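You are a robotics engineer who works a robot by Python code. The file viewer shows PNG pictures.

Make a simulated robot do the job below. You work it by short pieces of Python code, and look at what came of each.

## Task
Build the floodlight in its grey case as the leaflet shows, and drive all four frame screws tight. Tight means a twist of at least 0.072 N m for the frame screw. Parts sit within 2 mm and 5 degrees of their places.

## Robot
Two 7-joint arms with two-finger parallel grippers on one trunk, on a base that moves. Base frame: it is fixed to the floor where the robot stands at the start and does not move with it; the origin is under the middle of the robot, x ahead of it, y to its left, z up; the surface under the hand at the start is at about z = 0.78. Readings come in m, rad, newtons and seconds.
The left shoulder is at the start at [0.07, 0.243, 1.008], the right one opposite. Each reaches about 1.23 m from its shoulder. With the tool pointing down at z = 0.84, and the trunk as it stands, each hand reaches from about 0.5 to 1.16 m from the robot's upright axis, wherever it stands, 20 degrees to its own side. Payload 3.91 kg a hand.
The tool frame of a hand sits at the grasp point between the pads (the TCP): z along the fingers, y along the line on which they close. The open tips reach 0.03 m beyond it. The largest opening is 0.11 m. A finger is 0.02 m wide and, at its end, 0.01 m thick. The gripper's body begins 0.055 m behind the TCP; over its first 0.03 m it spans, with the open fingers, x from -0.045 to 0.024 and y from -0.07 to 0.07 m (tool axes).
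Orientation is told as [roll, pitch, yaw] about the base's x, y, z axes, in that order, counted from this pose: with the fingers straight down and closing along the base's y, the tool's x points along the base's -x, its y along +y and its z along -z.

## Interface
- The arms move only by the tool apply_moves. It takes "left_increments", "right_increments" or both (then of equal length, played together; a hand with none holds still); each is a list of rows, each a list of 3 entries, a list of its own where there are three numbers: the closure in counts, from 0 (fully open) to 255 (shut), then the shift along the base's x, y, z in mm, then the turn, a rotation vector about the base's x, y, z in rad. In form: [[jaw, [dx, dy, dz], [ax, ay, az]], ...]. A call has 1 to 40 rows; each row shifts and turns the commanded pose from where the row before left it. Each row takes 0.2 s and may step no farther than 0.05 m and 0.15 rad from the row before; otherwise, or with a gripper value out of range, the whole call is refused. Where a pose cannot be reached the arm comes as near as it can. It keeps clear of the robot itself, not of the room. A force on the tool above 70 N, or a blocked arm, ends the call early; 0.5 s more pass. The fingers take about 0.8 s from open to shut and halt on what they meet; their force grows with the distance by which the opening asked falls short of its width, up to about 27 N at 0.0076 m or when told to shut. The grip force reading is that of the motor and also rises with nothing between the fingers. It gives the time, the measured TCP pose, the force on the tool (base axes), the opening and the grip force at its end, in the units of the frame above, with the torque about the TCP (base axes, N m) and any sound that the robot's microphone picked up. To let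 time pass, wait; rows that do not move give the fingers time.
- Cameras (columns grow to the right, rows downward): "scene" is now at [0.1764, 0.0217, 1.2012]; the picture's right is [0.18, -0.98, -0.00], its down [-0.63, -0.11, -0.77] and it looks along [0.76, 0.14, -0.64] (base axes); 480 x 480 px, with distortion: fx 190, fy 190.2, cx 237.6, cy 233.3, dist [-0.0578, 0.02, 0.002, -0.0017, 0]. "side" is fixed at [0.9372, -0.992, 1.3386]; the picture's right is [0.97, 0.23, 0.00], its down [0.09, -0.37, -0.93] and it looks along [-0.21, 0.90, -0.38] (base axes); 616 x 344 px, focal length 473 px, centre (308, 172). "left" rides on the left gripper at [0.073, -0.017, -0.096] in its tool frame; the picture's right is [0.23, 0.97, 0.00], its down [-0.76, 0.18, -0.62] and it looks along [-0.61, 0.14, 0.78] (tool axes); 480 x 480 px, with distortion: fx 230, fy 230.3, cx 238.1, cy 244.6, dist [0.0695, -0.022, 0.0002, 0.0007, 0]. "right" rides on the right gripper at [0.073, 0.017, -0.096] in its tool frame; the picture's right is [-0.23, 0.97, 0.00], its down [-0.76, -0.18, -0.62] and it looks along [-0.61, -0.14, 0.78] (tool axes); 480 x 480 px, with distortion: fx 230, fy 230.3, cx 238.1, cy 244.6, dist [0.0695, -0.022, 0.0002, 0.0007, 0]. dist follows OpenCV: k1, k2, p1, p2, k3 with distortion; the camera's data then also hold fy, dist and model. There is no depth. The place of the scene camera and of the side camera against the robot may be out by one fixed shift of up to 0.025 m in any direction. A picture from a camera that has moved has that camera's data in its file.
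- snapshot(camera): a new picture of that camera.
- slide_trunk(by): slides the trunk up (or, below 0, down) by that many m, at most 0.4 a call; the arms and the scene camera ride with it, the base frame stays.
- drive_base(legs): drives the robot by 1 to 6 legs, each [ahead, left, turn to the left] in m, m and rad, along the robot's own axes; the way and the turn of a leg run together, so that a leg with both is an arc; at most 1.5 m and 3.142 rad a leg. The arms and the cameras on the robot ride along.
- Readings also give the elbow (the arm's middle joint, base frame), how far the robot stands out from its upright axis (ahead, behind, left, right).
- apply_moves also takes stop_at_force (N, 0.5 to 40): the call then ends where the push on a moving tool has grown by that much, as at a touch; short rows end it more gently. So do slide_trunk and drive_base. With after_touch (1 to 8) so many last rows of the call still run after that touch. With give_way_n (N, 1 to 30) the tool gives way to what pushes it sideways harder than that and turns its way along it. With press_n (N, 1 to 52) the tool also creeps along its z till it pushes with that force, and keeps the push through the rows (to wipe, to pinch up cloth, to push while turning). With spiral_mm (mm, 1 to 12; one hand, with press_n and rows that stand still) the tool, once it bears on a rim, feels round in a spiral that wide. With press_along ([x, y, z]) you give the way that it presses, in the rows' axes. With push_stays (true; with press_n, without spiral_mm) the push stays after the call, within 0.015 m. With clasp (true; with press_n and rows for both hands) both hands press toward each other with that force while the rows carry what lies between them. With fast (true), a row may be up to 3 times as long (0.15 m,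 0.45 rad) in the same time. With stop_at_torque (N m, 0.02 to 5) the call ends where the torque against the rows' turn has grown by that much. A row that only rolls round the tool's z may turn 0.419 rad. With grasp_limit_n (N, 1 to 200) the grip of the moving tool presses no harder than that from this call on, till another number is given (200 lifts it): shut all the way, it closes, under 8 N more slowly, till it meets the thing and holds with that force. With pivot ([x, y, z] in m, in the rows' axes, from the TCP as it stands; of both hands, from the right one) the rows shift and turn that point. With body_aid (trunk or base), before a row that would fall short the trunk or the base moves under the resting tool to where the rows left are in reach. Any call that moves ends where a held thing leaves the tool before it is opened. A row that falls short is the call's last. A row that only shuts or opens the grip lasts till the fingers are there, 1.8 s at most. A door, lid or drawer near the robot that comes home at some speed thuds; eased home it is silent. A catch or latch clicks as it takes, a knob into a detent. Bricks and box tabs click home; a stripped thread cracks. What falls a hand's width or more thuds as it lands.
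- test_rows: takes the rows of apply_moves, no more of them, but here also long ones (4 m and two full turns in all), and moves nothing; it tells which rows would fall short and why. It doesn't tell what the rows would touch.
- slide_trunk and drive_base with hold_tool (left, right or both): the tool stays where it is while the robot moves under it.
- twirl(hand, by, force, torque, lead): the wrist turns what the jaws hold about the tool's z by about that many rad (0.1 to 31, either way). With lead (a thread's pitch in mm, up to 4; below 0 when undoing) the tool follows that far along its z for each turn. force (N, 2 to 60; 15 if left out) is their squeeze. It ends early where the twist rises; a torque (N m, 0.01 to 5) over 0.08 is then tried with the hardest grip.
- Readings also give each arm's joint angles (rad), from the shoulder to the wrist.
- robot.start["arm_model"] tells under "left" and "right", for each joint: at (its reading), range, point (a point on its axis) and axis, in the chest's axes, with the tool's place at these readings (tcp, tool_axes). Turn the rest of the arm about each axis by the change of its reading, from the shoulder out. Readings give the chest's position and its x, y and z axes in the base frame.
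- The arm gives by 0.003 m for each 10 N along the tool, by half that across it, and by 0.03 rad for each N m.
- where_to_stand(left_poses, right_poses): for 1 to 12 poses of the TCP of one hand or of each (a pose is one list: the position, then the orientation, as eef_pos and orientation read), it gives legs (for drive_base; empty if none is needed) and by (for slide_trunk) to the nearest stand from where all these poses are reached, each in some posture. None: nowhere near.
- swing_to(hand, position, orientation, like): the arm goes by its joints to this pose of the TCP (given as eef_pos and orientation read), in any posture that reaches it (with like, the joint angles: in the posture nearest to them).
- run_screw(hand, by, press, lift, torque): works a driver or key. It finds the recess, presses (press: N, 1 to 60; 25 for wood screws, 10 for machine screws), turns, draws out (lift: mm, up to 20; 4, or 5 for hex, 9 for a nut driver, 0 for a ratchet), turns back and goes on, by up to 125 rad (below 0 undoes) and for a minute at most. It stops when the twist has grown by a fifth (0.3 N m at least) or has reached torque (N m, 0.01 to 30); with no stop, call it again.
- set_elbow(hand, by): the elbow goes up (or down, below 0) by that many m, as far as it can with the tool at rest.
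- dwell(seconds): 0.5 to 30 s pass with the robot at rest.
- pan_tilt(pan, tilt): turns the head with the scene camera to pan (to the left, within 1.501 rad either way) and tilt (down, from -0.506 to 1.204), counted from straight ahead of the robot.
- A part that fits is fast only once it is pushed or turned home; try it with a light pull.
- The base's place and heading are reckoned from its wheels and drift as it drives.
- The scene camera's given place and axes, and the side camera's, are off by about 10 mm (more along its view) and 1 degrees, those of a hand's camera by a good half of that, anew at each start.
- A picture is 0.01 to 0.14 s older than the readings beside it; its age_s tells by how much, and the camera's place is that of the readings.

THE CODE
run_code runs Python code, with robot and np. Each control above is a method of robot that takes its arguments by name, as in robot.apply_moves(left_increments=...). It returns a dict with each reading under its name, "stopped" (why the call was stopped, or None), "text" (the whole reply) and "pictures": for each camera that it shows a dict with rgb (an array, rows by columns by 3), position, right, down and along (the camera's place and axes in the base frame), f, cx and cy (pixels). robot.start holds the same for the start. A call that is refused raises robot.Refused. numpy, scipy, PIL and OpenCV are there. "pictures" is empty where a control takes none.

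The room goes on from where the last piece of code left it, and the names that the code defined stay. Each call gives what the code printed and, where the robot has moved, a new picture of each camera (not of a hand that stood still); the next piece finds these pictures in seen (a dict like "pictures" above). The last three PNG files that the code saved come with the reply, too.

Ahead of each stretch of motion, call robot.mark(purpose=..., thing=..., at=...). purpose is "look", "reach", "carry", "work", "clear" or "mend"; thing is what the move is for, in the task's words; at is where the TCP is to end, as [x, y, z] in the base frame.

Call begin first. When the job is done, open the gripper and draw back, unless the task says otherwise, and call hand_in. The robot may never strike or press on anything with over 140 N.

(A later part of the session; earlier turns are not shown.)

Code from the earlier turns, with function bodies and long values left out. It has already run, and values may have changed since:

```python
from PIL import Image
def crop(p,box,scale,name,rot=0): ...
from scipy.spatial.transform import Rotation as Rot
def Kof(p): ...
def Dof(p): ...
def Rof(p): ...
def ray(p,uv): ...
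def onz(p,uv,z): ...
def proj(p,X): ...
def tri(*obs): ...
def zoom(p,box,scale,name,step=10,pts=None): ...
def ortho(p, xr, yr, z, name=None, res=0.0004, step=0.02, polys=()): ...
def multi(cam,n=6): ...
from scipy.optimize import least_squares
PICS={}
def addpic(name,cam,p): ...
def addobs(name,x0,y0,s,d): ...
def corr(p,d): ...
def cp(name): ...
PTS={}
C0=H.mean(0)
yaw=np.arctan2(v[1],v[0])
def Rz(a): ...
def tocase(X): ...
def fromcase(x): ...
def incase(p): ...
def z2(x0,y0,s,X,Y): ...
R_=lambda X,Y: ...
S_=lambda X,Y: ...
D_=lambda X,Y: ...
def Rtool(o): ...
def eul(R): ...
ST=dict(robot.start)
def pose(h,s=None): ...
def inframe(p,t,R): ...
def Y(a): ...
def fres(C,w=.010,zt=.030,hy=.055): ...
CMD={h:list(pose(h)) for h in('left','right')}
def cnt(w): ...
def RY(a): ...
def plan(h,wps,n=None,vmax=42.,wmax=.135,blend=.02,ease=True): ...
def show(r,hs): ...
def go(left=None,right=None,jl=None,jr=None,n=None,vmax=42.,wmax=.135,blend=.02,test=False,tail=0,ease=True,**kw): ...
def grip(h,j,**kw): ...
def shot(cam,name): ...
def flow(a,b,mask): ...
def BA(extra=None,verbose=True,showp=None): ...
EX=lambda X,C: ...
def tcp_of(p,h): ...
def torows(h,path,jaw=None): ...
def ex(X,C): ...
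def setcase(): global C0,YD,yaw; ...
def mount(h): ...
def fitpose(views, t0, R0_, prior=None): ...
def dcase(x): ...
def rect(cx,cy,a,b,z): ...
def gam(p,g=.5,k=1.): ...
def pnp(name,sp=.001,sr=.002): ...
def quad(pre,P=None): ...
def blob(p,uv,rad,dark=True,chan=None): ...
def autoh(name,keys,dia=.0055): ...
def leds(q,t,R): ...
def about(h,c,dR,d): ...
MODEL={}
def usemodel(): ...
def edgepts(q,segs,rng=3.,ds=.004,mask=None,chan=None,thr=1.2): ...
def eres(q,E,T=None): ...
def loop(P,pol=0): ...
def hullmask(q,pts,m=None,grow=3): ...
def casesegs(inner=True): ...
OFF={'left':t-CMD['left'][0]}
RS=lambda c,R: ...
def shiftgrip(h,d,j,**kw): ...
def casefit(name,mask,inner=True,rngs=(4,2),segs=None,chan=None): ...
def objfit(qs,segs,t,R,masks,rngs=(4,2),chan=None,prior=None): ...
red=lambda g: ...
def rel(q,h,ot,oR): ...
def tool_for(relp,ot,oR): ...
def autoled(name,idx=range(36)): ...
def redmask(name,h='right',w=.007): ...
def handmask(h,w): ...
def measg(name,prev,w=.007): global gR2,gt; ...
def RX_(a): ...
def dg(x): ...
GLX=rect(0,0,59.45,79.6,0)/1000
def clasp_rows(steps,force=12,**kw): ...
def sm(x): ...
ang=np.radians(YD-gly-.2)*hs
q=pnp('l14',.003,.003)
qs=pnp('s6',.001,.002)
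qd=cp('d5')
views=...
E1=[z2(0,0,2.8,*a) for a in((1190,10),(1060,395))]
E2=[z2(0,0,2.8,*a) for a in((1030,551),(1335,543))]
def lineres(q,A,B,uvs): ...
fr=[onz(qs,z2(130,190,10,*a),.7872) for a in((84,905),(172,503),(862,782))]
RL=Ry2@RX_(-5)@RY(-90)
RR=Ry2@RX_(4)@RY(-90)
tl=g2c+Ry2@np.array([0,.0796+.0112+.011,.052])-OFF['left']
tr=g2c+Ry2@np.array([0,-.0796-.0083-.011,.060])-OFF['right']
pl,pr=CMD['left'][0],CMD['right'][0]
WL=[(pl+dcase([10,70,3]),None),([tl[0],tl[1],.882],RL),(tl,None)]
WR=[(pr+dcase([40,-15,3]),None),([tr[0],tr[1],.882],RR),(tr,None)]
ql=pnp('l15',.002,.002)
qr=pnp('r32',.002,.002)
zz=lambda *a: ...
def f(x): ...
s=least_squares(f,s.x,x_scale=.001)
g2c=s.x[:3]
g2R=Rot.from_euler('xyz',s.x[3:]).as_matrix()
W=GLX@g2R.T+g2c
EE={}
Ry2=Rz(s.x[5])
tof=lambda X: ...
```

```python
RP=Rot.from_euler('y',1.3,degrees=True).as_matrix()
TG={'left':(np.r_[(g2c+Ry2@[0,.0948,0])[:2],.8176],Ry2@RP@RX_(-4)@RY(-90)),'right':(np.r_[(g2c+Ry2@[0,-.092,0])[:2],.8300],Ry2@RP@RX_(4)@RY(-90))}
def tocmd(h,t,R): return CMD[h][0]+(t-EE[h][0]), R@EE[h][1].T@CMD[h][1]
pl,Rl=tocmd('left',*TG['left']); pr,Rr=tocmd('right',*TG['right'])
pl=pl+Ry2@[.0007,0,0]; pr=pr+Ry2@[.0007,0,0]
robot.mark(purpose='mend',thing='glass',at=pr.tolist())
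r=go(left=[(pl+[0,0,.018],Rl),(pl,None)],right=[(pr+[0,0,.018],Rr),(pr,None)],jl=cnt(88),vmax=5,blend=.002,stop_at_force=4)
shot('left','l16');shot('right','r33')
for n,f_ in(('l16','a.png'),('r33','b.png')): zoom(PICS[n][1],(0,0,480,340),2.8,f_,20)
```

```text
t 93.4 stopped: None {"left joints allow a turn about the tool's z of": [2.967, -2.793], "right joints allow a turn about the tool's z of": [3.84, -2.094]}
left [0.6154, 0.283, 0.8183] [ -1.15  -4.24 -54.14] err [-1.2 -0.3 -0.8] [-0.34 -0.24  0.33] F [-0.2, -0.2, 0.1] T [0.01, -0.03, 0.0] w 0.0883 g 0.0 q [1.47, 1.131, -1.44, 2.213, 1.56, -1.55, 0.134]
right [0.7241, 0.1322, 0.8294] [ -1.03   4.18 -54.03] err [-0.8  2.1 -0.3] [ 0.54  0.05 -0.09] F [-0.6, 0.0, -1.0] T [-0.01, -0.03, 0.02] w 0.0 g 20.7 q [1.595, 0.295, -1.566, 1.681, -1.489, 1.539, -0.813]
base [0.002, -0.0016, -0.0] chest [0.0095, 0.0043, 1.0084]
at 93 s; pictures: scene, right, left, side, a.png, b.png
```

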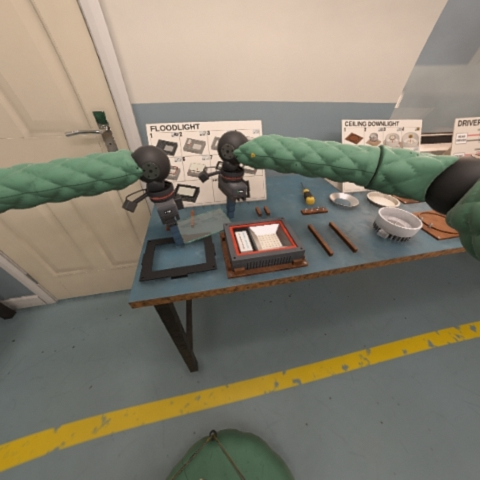

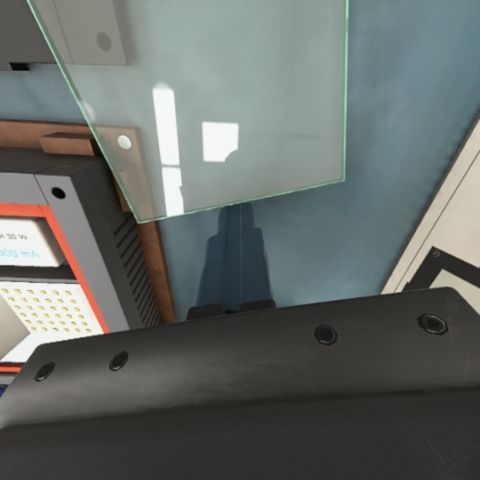

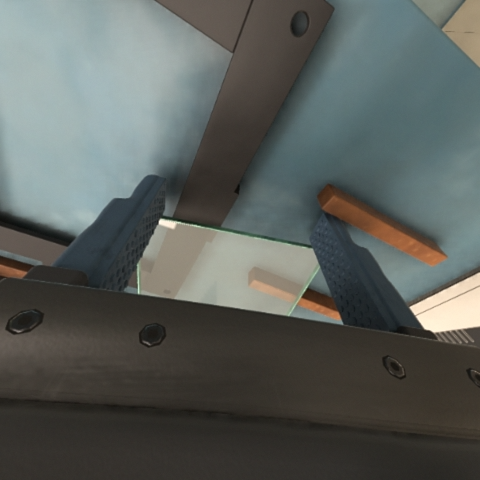

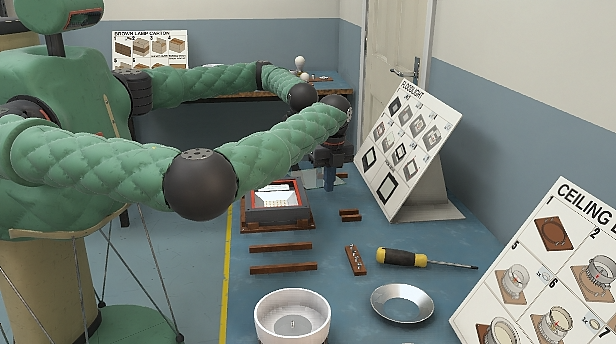

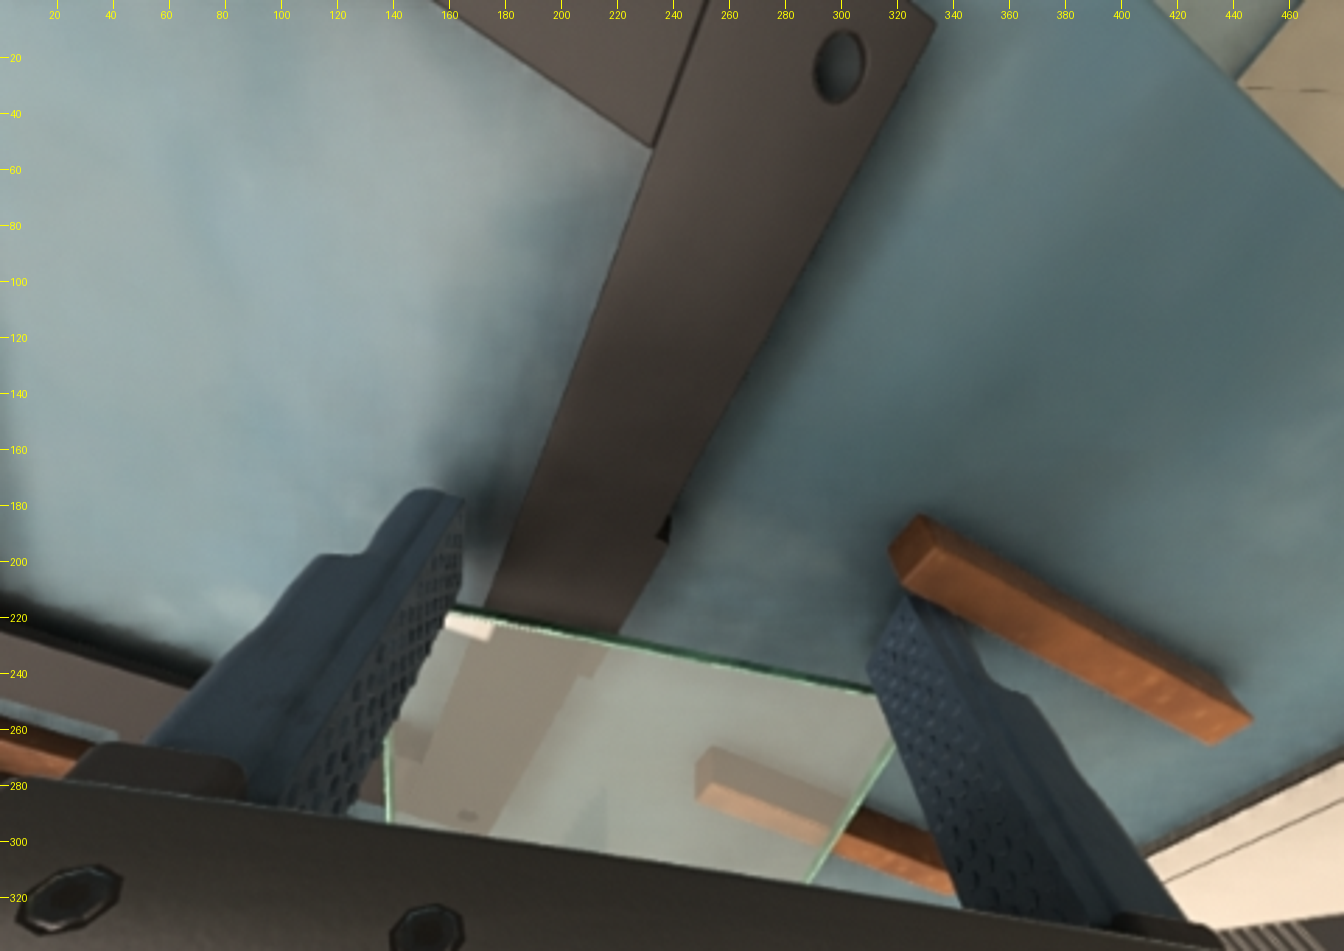

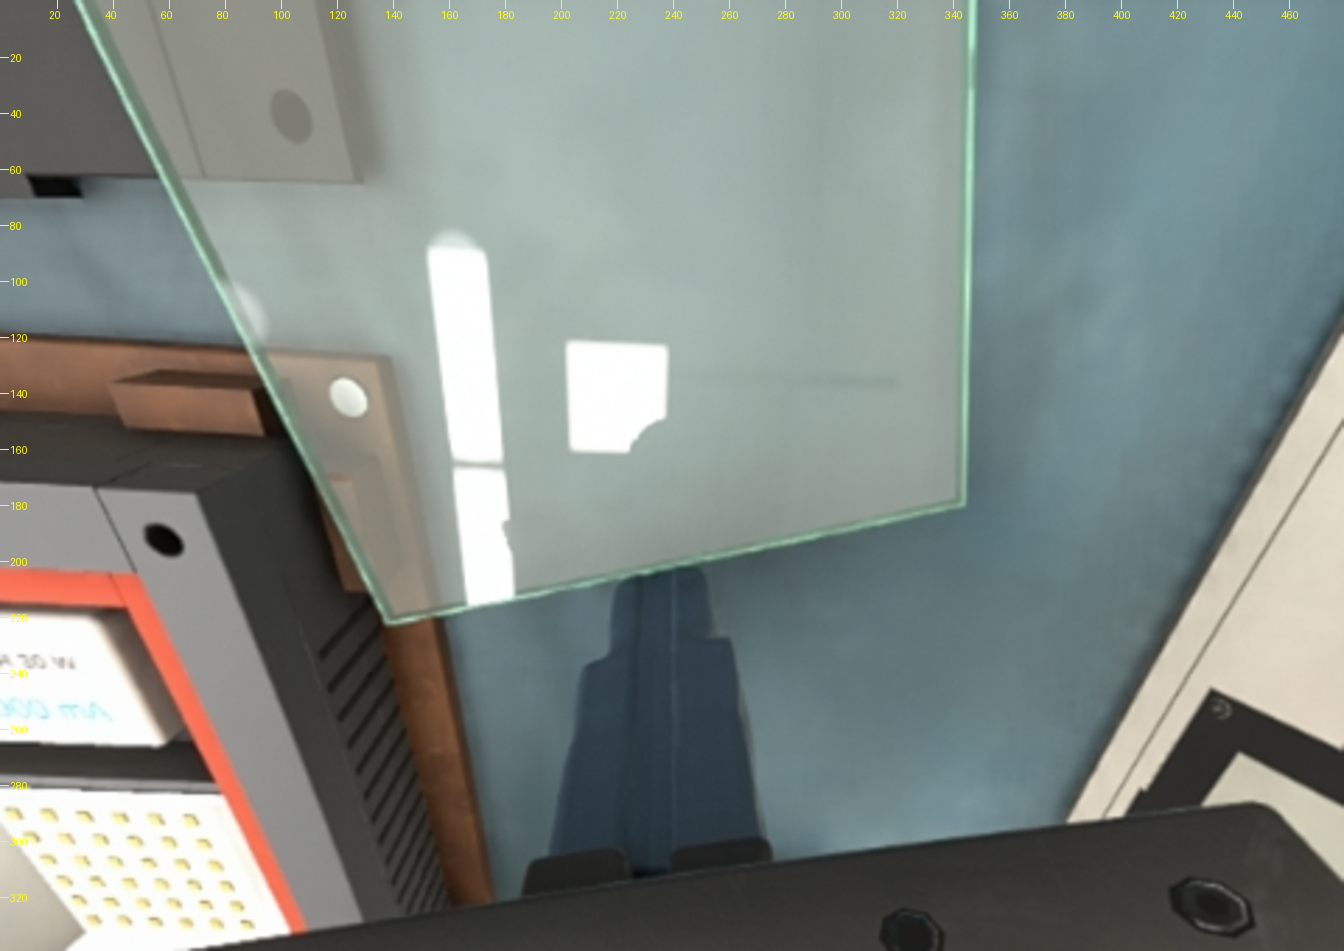

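```python
addobs('l16',0,0,2.8,dict(fhFL=(839.5,66.5),fFL=(937,22),fiFL=(654,150),fhFR=(467,816)))
addobs('r33',0,0,2.8,dict(hFL=(164,540),jFL=(348.5,397),fhFR=(291.5,116.5),fFR=(361,183),L35=(190,821),L5=(14,815),L0=(94,921),L30=(246,925)))
ql=pnp('l16',.002,.002); qr=pnp('r33',.002,.002)
GAP={}
for h,qq,xf,zt,sg in(('left',ql,-.0112,.033,1),('right',qr,.0083,.0324,-1)):
    t,R=tcp_of(qq,h); EE[h]=(t,R); tip=(t+R@[xf,0,zt]-g2c)@g2R*1000; GAP[h]=sg*tip[1]-79.6
    print(h,tip,GAP[h],Rot.from_matrix(g2R.T@R@RY(-90).T).as_euler('xyz',degrees=True),(t-CMD[h][0])*1000)
def dg(x): return Ry2@np.array(x,float)/1000
pl=CMD['left'][0]+dg([0,-GAP['left']-3.5,0]); pr=CMD['right'][0]+dg([0,GAP['right']+3.5,0])
robot.mark(purpose='mend',thing='glass',at=pr.tolist())
r=go(left=[(pl,None)],right=[(pr,None)],n=5,tail=2)
shot('left','l17');shot('right','r34')
def cmp(*ns): Image.fromarray(np.vstack([PICS[n][1]['rgb'][(185 if n[0]=='l' else 165):(265 if n[0]=='l' else 245),120:360] for n in ns])).resize((960,320*len(ns)),Image.BICUBIC).save('a.png')
cmp('l16','l17','r33','r34')
```

```text
l16 pnp [-1.7 -1.1 -0.7 -0.9  1.3 -2.4] {'fhFL': 0.5, 'fFL': 0.8, 'fiFL': 0.8, 'fhFR': 0.6}
r33 pnp [-0.2  0.6  0.5  0.5  2.3  0.1] {'hFL': 0.2, 'jFL': 0.5, 'fhFR': 0.4, 'fFR': 1.5, 'L35': 0.5, 'L5': 0.3, 'L0': 0.4, 'L30': 0.4}
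left [ 0.4669 82.4341 -6.3986] 2.834148168207662 [ 0.2286 -0.1102  0.0154] [-2.0681  0.3726 -1.5558]
right [ -0.2651 -82.2822  -7.4726] 2.6822302613169455 [ 8.7261 -0.2531  0.165 ] [-0.1417  0.5617 -0.3079]
t 94.9 stopped: None {'left_mean force': [-7.21, 10.82, 0.12], 'right_mean force': [7.29, -11.18, 0.22], "left joints allow a turn about the tool's z of": [3.142, -2.793], "right joints allow a turn about the tool's z of": [3.84, -2.094]}
left [0.6173, 0.2814, 0.8182] [ -1.26  -3.61 -54.2 ] err [-3.   3.2 -0.9] [0.11 0.22 0.26] F [-8.1, 10.4, 0.3] T [0.24, 0.13, 0.06] w 0.0887 g 0.1 q [1.471, 1.117, -1.442, 2.206, 1.56, -1.564, 0.14]
right [0.7239, 0.1332, 0.8298] [ -1.15   3.5  -54.2 ] err [ 2.7 -1.9  0.1] [-0.08 -0.26 -0.25] F [8.1, -10.9, 1.2] T [-0.29, -0.21, -0.03] w 0.0 g 21.0 q [1.599, 0.291, -1.569, 1.684, -1.496, 1.545, -0.805]
base [0.002, -0.0016, -0.0] chest [0.0093, 0.0042, 1.0085]
at 95 s; pictures: scene, left, side, a.png
```

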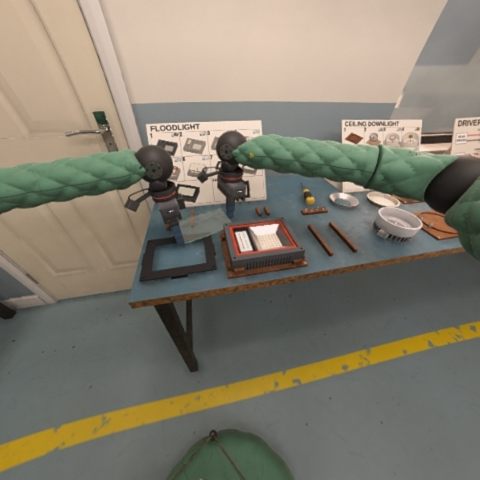

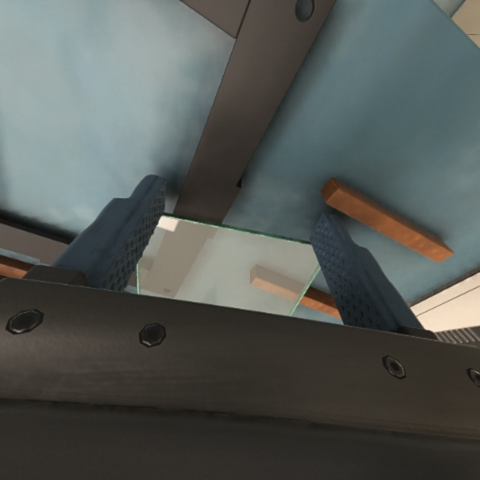

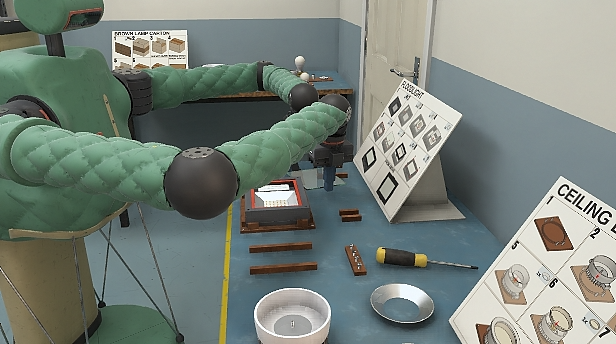

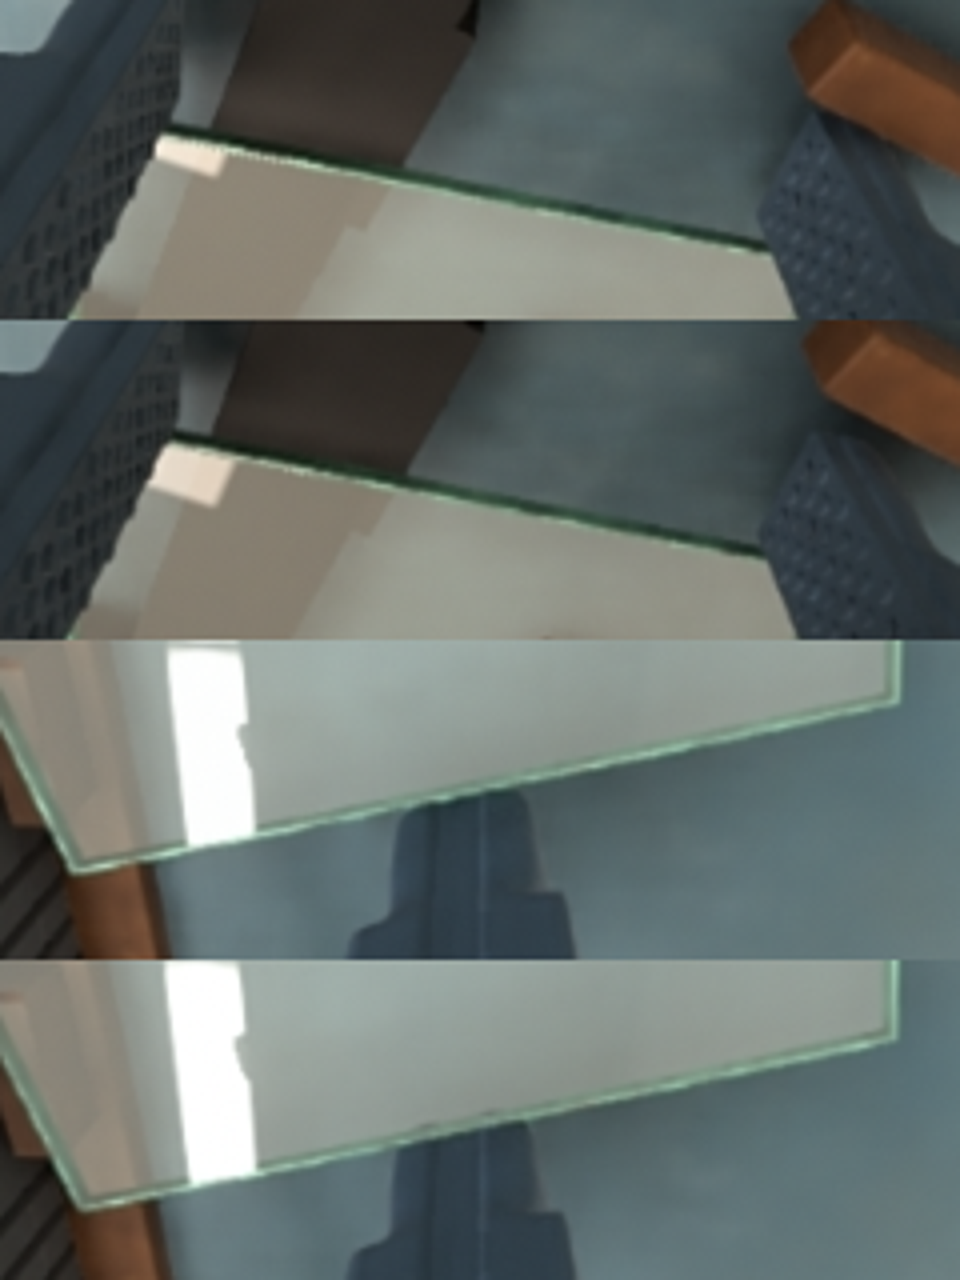

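```python
dR=Ry2@RP.T@Ry2.T
WW={}
for h,sg,dz in(('left',-1,.0205),('right',1,.008)):
    p,R=CMD[h]; p1=p+dg([0,2.4*sg,0]); c=p1+[0,0,-.027]
    WW[h]=[(p1,None),(c+dR@(p1-c)+[0,0,dz],dR@R)]
robot.mark(purpose='mend',thing='glass',at=WW['right'][-1][0].tolist())
go(left=WW['left'][:1],right=WW['right'][:1],n=2)
r=go(left=WW['left'][1:],right=WW['right'][1:],n=8,tail=2)
shot('left','l18');shot('right','r35'); cmp('l17','l18','r34','r35')
```

```text
t 95.6 stopped: None {"left joints allow a turn about the tool's z of": [3.142, -2.793], "right joints allow a turn about the tool's z of": [3.84, -2.094]}
left [0.6176, 0.2813, 0.8183] [ -1.15  -3.21 -54.03] err [-4.1  5.1 -0.8] [0.5  0.36 0.44] F [-11.9, 16.2, -0.4] T [0.45, 0.29, 0.09] w 0.0887 g 0.4 q [1.471, 1.114, -1.442, 2.203, 1.562, -1.569, 0.14]
right [0.724, 0.1336, 0.8299] [ -1.09   3.15 -54.26] err [ 4.2 -3.5  0.2] [-0.33 -0.51 -0.31] F [11.0, -18.3, 1.9] T [-0.45, -0.3, 0.04] w 0.0 g 21.1 q [1.6, 0.29, -1.571, 1.682, -1.499, 1.546, -0.801]
base [0.002, -0.0016, -0.0] chest [0.0092, 0.0042, 1.0084]
t 97.7 stopped: None {'left_mean force': [-13.13, 18.05, -1.35], 'right_mean force': [13.59, -17.88, -0.64], "left joints allow a turn about the tool's z of": [3.142, -2.793], "right joints allow a turn about the tool's z of": [3.84, -2.094]}
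left [0.6178, 0.2793, 0.8389] [  0.11  -2.81 -54.49] err [-3.4  3.4 -0.7] [0.8  0.62 0.07] F [-13.3, 18.6, -1.6] T [0.48, 0.39, -0.01] w 0.0887 g 0.6 q [1.496, 1.108, -1.426, 2.21, 1.569, -1.604, 0.148]
right [0.7227, 0.1323, 0.8379] [  0.11   2.75 -54.14] err [ 3.4 -4.4  0.2] [-0.71 -0.67 -0.28] F [12.4, -18.8, -0.4] T [-0.49, -0.39, -0.01] w 0.0 g 21.1 q [1.609, 0.295, -1.566, 1.696, -1.508, 1.543, -0.798]
base [0.002, -0.0016, -0.0] chest [0.0095, 0.0043, 1.0084]
at 98 s; pictures: scene, right, left, side, a.png
```

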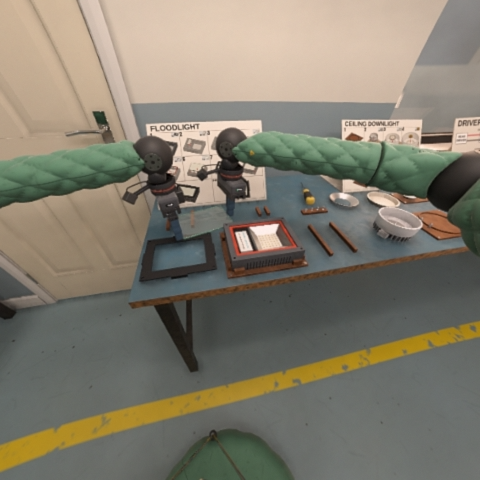

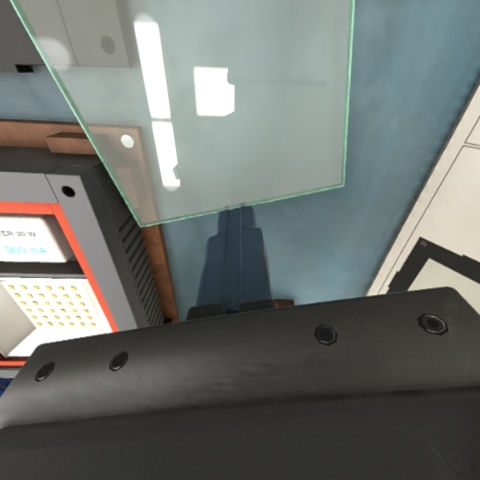

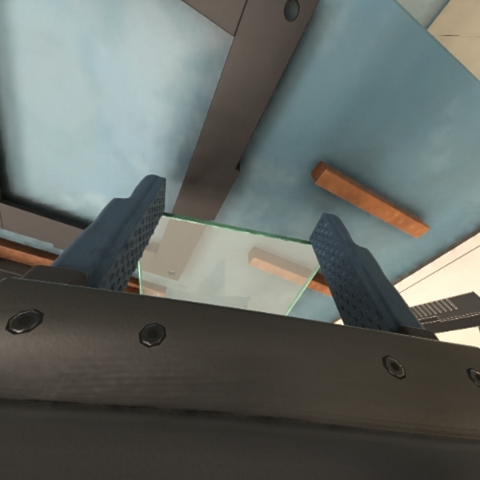

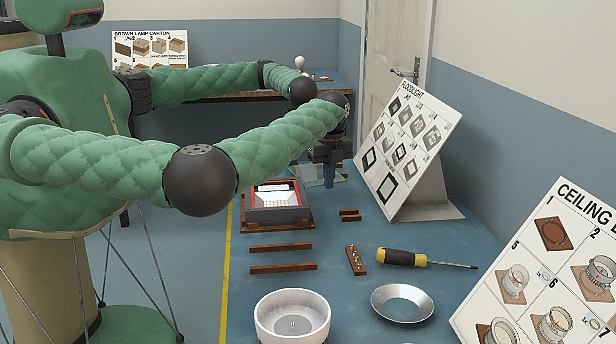

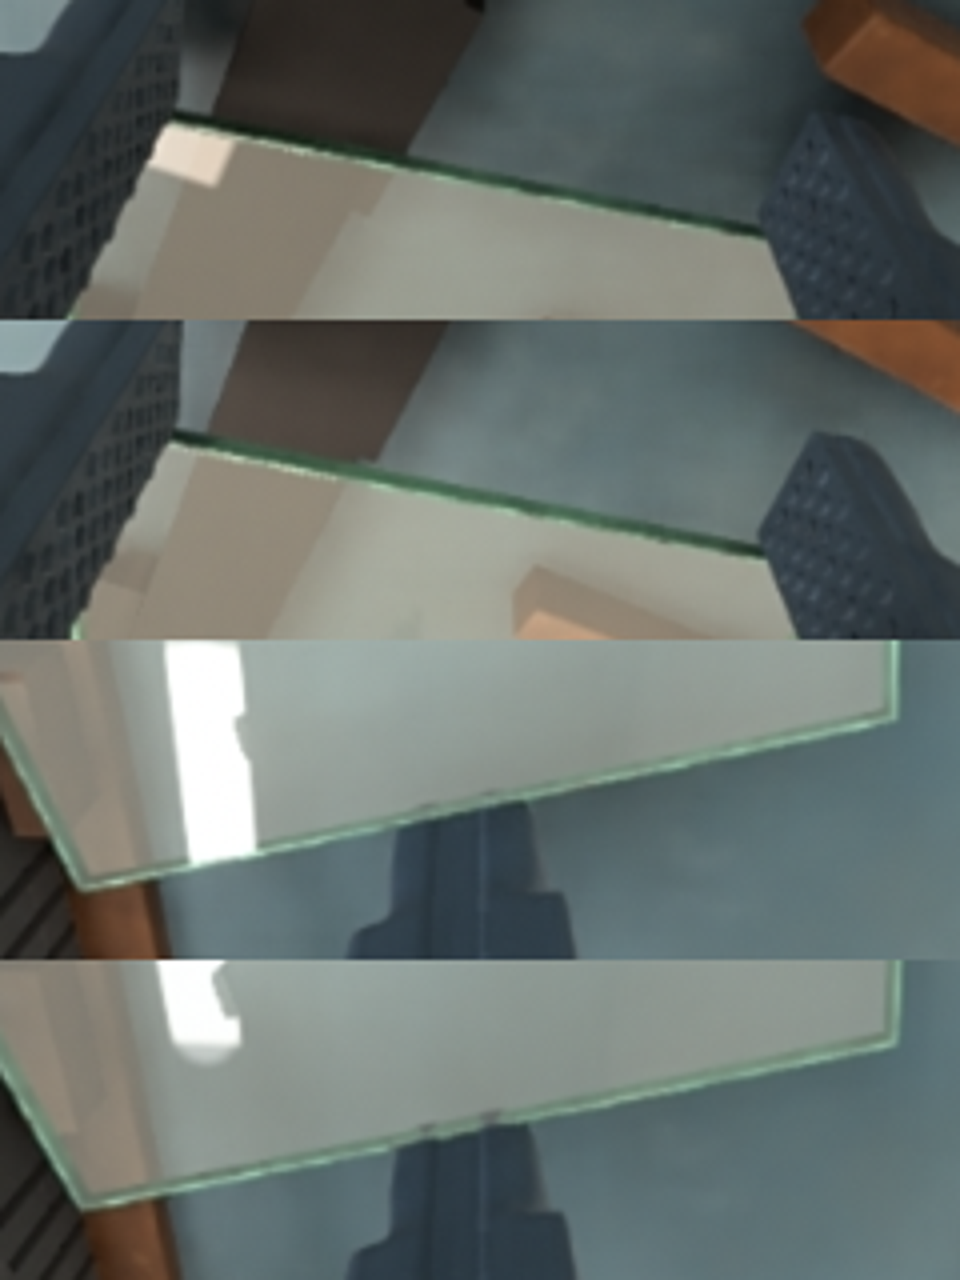

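```python
def both(path,tail=2,**kw):
    # path: list of cumulative (shift m, yaw rad) about the middle of the hands
    c=(CMD['left'][0]+CMD['right'][0])/2; paths={}
    for h in('left','right'):
        p,R=CMD[h]; paths[h]=[(c+Rz(a)@(p-c)+d,Rz(a)@R) for d,a in path]; paths[h]+=[paths[h][-1]]*tail
    args={h+'_increments':torows(h,paths[h]) for h in paths}
    t=robot.test_rows(**args)['text']; assert 'every row' in t,t
    r=robot.apply_moves(**args,**kw); ST.update(r)
    for h in paths: CMD[h]=list(paths[h][-1])
    show(r,list(paths)); return r
D=np.r_[(C0-g2c)[:2],0]+[.001,.002,0]; A=np.radians(YD-35.9)
def trap(n,k=3):
    w=np.minimum(1,np.minimum(np.arange(1,n+1),np.arange(n,0,-1))/(k+.5)); return np.cumsum(w)/w.sum()
vs=np.r_[trap(9,2),np.ones(15)]; hs=np.r_[np.zeros(7),trap(17)]*.45
robot.mark(purpose='carry',thing='glass',at=(CMD['right'][0]+D+[0,0,.03]).tolist())
r=both([(D*h+[0,0,.030*v],A*h) for h,v in zip(hs,vs)])
shot('left','l19');shot('right','r36'); cmp('l18','l19','r35','r36')
```

```text
t 103.0 stopped: None {'left_mean force': [-11.48, 20.7, -0.92], 'right_mean force': [11.6, -21.15, -1.22], "left joints allow a turn about the tool's z of": [3.142, -2.793], "right joints allow a turn about the tool's z of": [3.665, -2.269]}
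left [0.5995, 0.2029, 0.8689] [ -0.06  -2.69 -60.79] err [-3.   4.9 -0.7] [0.88 0.74 0.44] F [-12.9, 20.7, -1.3] T [0.57, 0.31, -0.04] w 0.0887 g 0.5 q [1.539, 0.977, -1.405, 2.243, 1.627, -1.644, 0.206]
right [0.6868, 0.0439, 0.8675] [  0.11   2.92 -61.02] err [ 3.  -4.4 -0.2] [-0.63 -0.49 -0.47] F [12.3, -21.0, -1.5] T [-0.55, -0.34, 0.03] w 0.0 g 21.7 q [1.632, 0.468, -1.529, 1.883, -1.478, 1.576, -0.658]
base [0.002, -0.0016, -0.0] chest [0.009, 0.002, 1.0053]
at 103 s; pictures: scene, right, left, side, a.png
```

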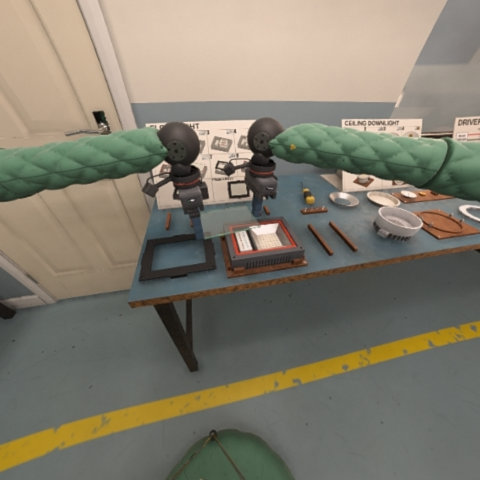

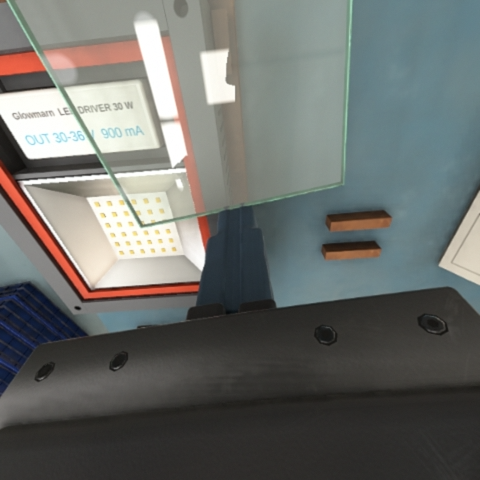

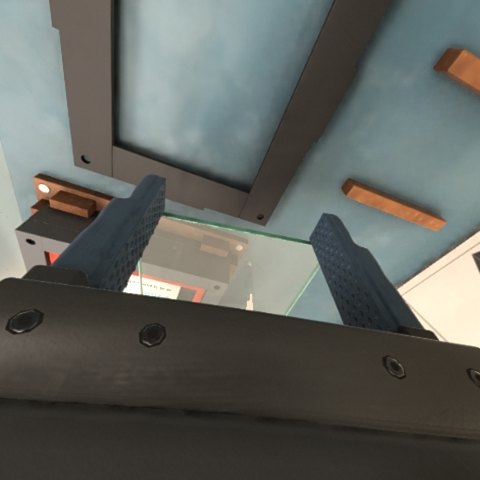

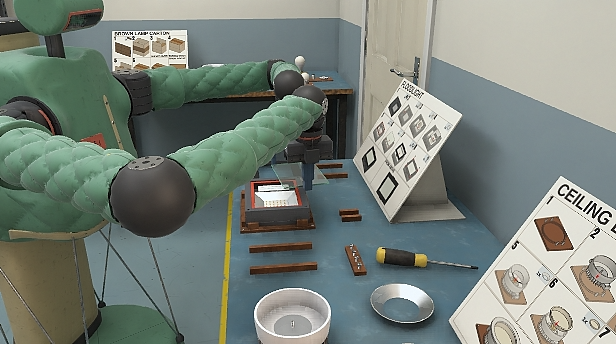

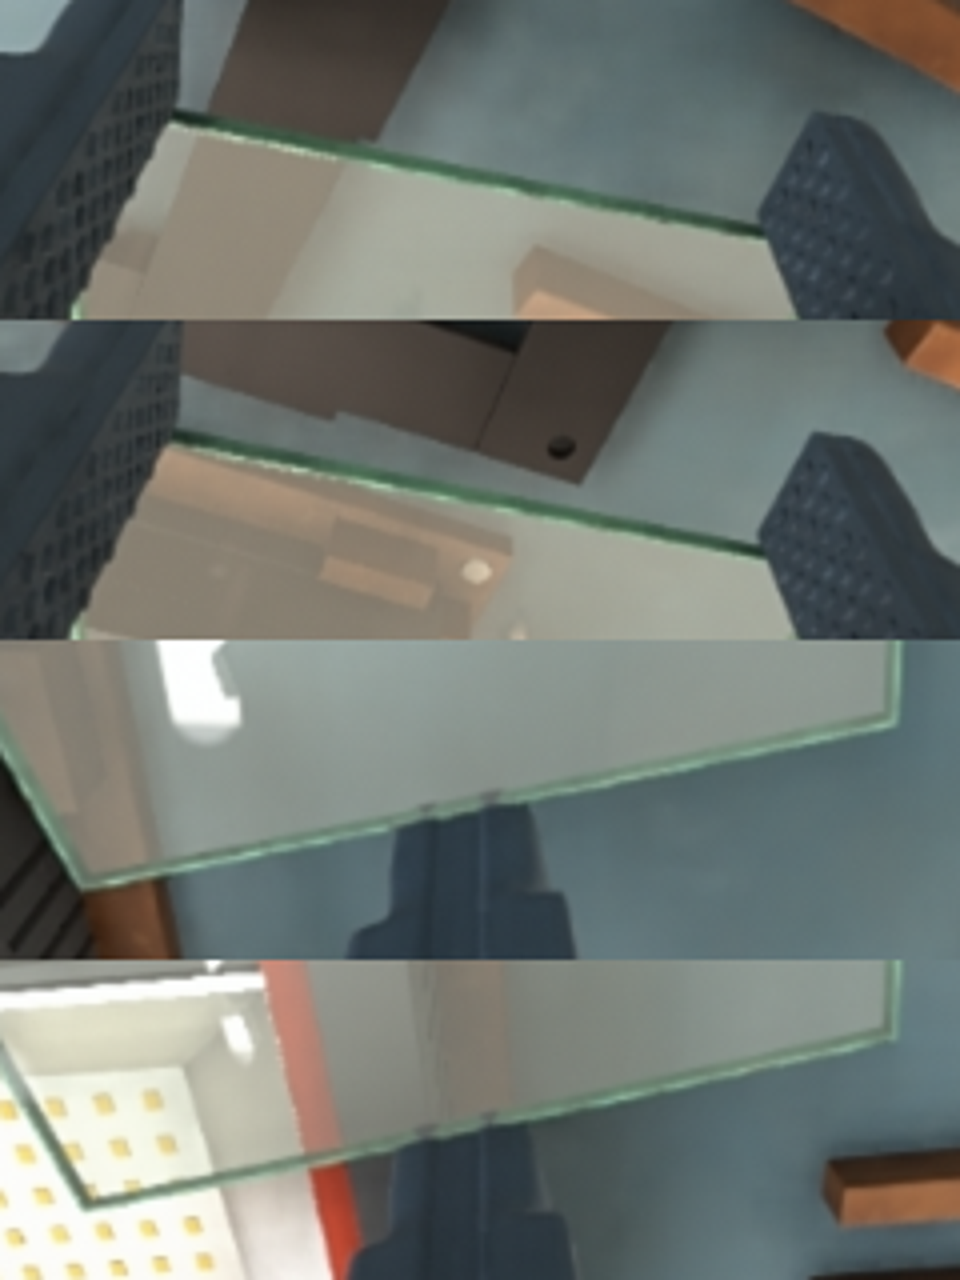

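```python
r=both([(D*h+[0,0,-.003*h/.55],A*h) for h in trap(20)*.55])
shot('left','l20');shot('right','r37')
for n,f_ in(('l20','a.png'),('r37','b.png')): zoom(PICS[n][1],(0,0,480,340),2.8,f_,20)
```

```text
t 107.5 stopped: None {'left_mean force': [-8.69, 24.04, -1.13], 'right_mean force': [8.2, -23.87, -1.04], "left joints allow a turn about the tool's z of": [3.142, -2.793], "right joints allow a turn about the tool's z of": [3.491, -2.443]}
left [0.5783, 0.1062, 0.8649] [  0.29  -2.69 -68.93] err [-2.1  4.8 -1.7] [1.1  0.28 0.49] F [-8.1, 23.7, -1.6] T [0.63, 0.21, 0.1] w 0.0887 g 0.6 q [1.557, 0.798, -1.431, 2.258, 1.621, -1.632, 0.26]
right [0.641, -0.062, 0.8674] [  0.23   2.52 -69.1 ] err [ 1.4 -3.7  2.7] [-1.03 -0.65 -0.38] F [7.2, -23.5, -0.6] T [-0.65, -0.21, 0.02] w 0.0 g 20.9 q [1.639, 0.684, -1.532, 2.079, -1.475, 1.574, -0.538]
base [0.002, -0.0016, -0.0] chest [0.0088, -0.0002, 1.0061]
at 108 s; pictures: scene, right, left, side, a.png, b.png
```

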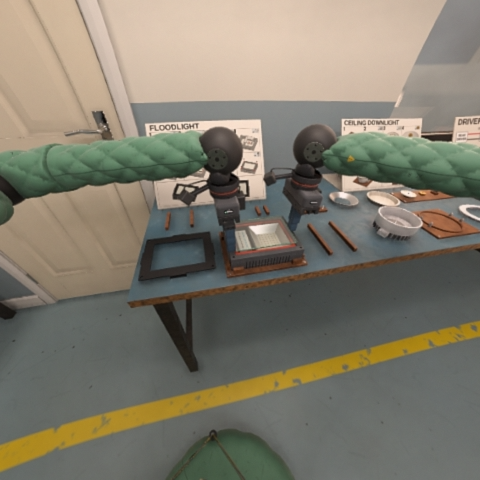

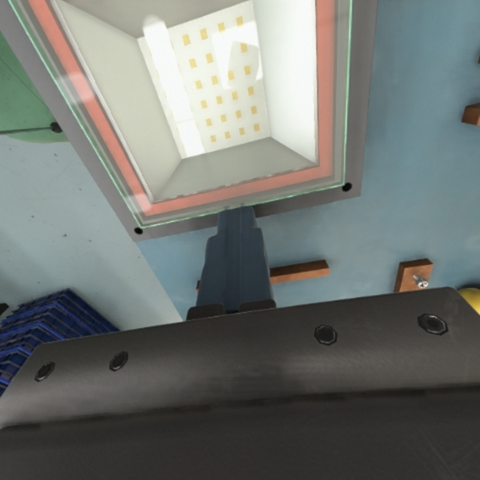

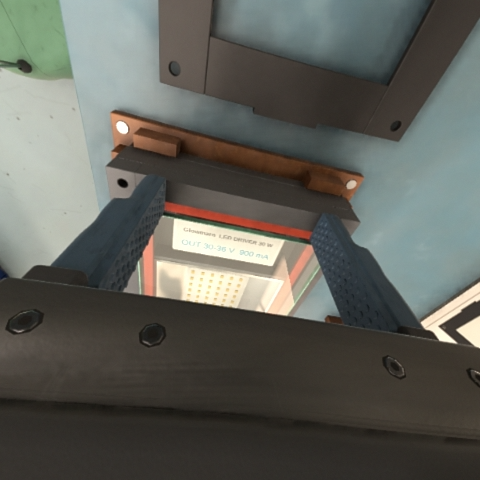

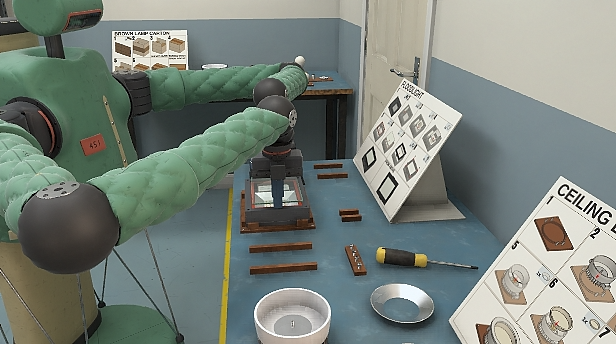

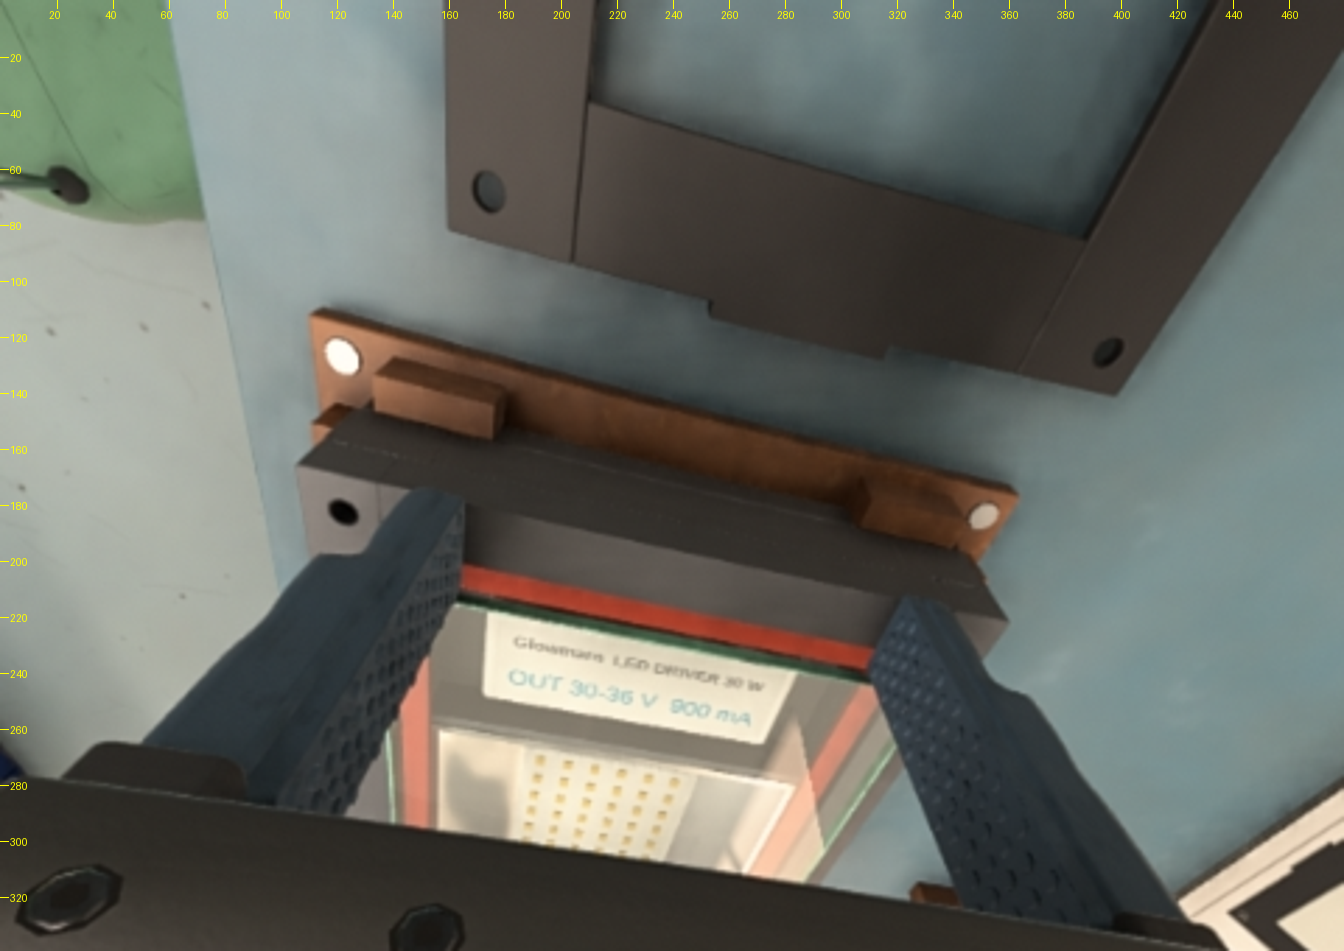

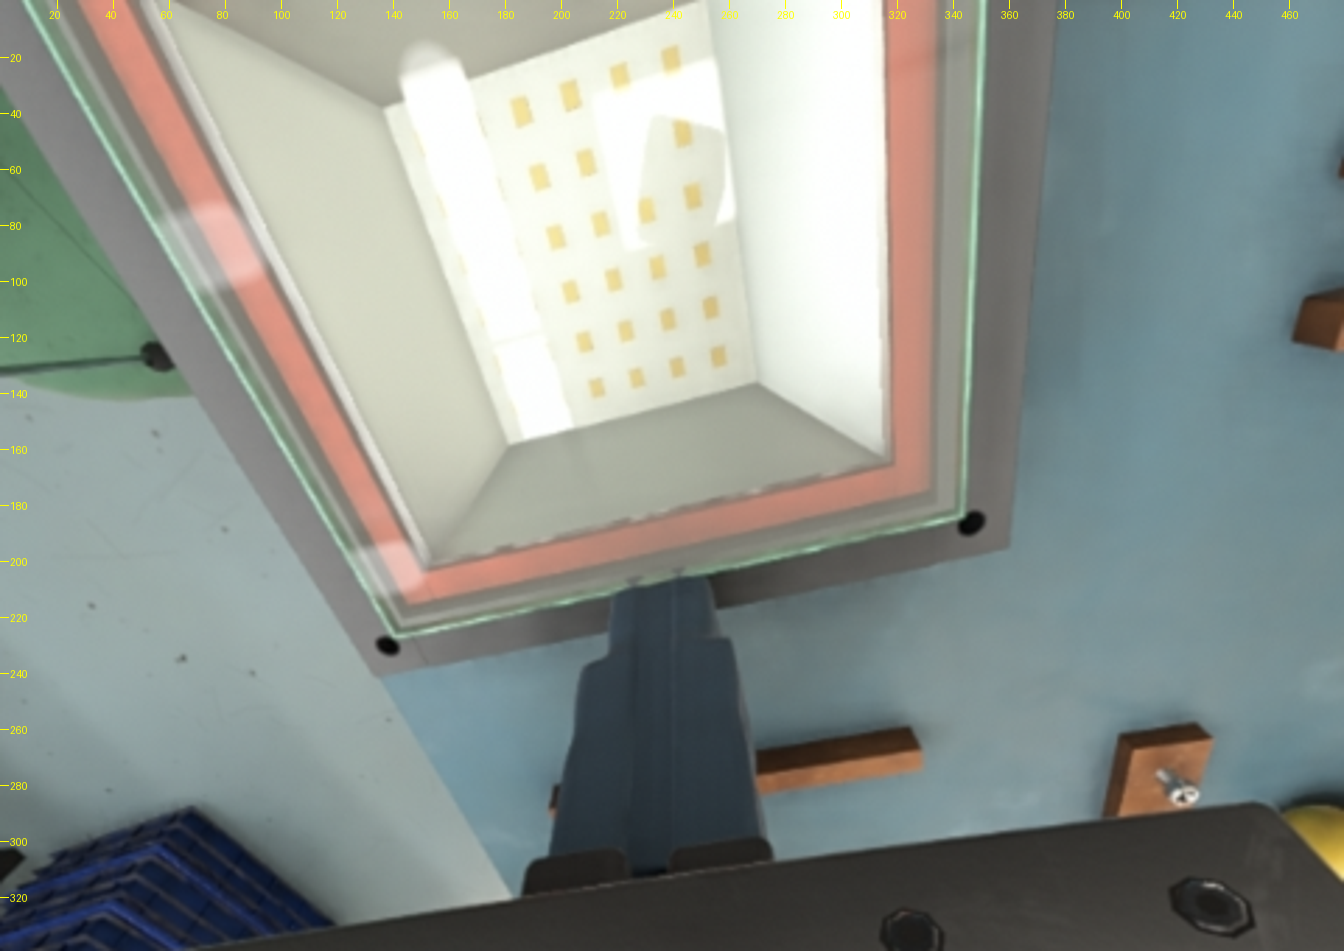

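```python
for k,(sx,sy) in dict(NL=(-1,1),NR=(-1,-1),FL=(1,1),FR=(1,-1)).items(): MODEL['o'+k]=[75.1*sx,95.3*sy,0]
usemodel()
addobs('l20',0,0,2.8,dict(hNL=(343.5,512),oNL=(297,462),oFL=(1010,622),L5=(540,761),L35=(677,780),L2=(530,821),L32=(660,839)))
addobs('r37',0,0,2.8,dict(hNR=(388,646),hFR=(971,523.5),oNR=(375,679),oFR=(1010,546),L30=(719,356.5),L12=(597.5,387.5),L17=(521.5,111),L35=(671,59)))
pnp('l20',.003,.003); pnp('r37',.003,.003)
OS=loop(fromcase(rect(0,0,75.15,95.3,0)))
def measglass(nl,nr,x0):
    ql=casefit(nl,handmask('left',.0887),rngs=(2,),segs=OS); qr=casefit(nr,handmask('right',.0),rngs=(2,),segs=OS)
    sg=loop(GLX,1)
    t,R=objfit([ql,qr],[[sg[1],sg[3]],sg[1:]],x0[0],x0[1],[handmask('left',.0887),handmask('right',0)],(3,1.5),prior=[.01,.01,.01,.02,.02,.02])
    print(np.round(tocase(GLX@R.T+t),2))
    for h,qq in(('left',ql),('right',qr)):
        tt,RR_=tcp_of(qq,h); print(h,'tip corners',np.round(tocase([tt+RR_@[x,0,.033 if h=='left' else .0324] for x in((-.0112,.0078) if h=='left' else(.0083,-.0107))]),1).tolist())
    return t,R
def f(x):
    R=Rot.from_euler('xyz',x[3:]).as_matrix(); W=GLX@R.T+x[:3]; ql,qr=cp('l20'),cp('r37')
    return np.concatenate([(proj(qr,W[[2,3]])-np.array(zz((965,518),(395,639)))).ravel(),lineres(qr,W[0],W[3],zz((22,3))),lineres(qr,W[1],W[2],zz((987,3))),lineres(ql,W[0],W[1],zz((460,605),(865,684))),lineres(ql,W[0],W[3],zz((385,745),(390,820))),lineres(ql,W[1],W[2],zz((896,745),(812,878)))])
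s=least_squares(f,np.r_[fromcase([0,0,12]),0,0,yaw],x_scale=.001); print(s.fun.round(1),tocase(s.x[:3]),np.degrees(s.x[3:]-[0,0,yaw]))
GL=measglass('l20','r37',(s.x[:3],Rot.from_euler('xyz',s.x[3:]).as_matrix()))
print([tocase(onz(cp('l20'),u,C0[2]-.0438)) for u in zz((342.5,356),(983.5,516))],tocase(PTS['jNL']),tocase(PTS['jFL']))
```

```text
l20 pnp [ 0.3  3.2  0.9 10.1 -0.6  2.2] {'hNL': 0.6, 'oNL': 0.6, 'oFL': 0.3, 'L5': 0.6, 'L35': 2.1, 'L2': 2.7, 'L32': 2.4}
r37 pnp [ 0.4  0.5  1.   1.2 -0.7  1.2] {'hNR': 0.4, 'hFR': 0.4, 'oNR': 0.1, 'oFR': 0.9, 'L30': 0.3, 'L12': 0.2, 'L17': 0.4, 'L35': 0.5}
[ 0.2 -0.3  0.   0.4 -0.2 -0.5  0.4 -0.4  0.3  0.2  0.5 -0.5] [ 1.4472 -0.4336 11.8749] [-0.2516 -0.5805  0.3627]
l20 44 med 0.07 [ 0.4  1.8  0.9  1.5 -0.9  1.7]
r37 73 med 0.2 [ 0.9  0.9  1.2  4.7 -3.4 -1.1]
obj [18, 62] med 0.12 in case [ 1.89 -0.53 11.98] [-0.21 -0.09  0.11]
[[-57.71  78.96  11.59]
 [ 61.19  79.18  11.78]
 [ 61.49 -80.02  12.37]
 [-57.41 -80.24  12.18]]
left tip corners [[2.1, 78.8, 4.4], [2.1, 97.8, 3.5]]
right tip corners [[2.0, -80.4, 5.5], [1.9, -99.4, 4.6]]
[array([-81.8446, 100.932 , -43.8   ]), array([ 82.1159, 100.751 , -43.8   ])] [-81.681  101.2204 -42.971 ] [ 81.4228 101.2229 -42.5259]
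at 108 s; pictures: none, as the robot has not moved
```

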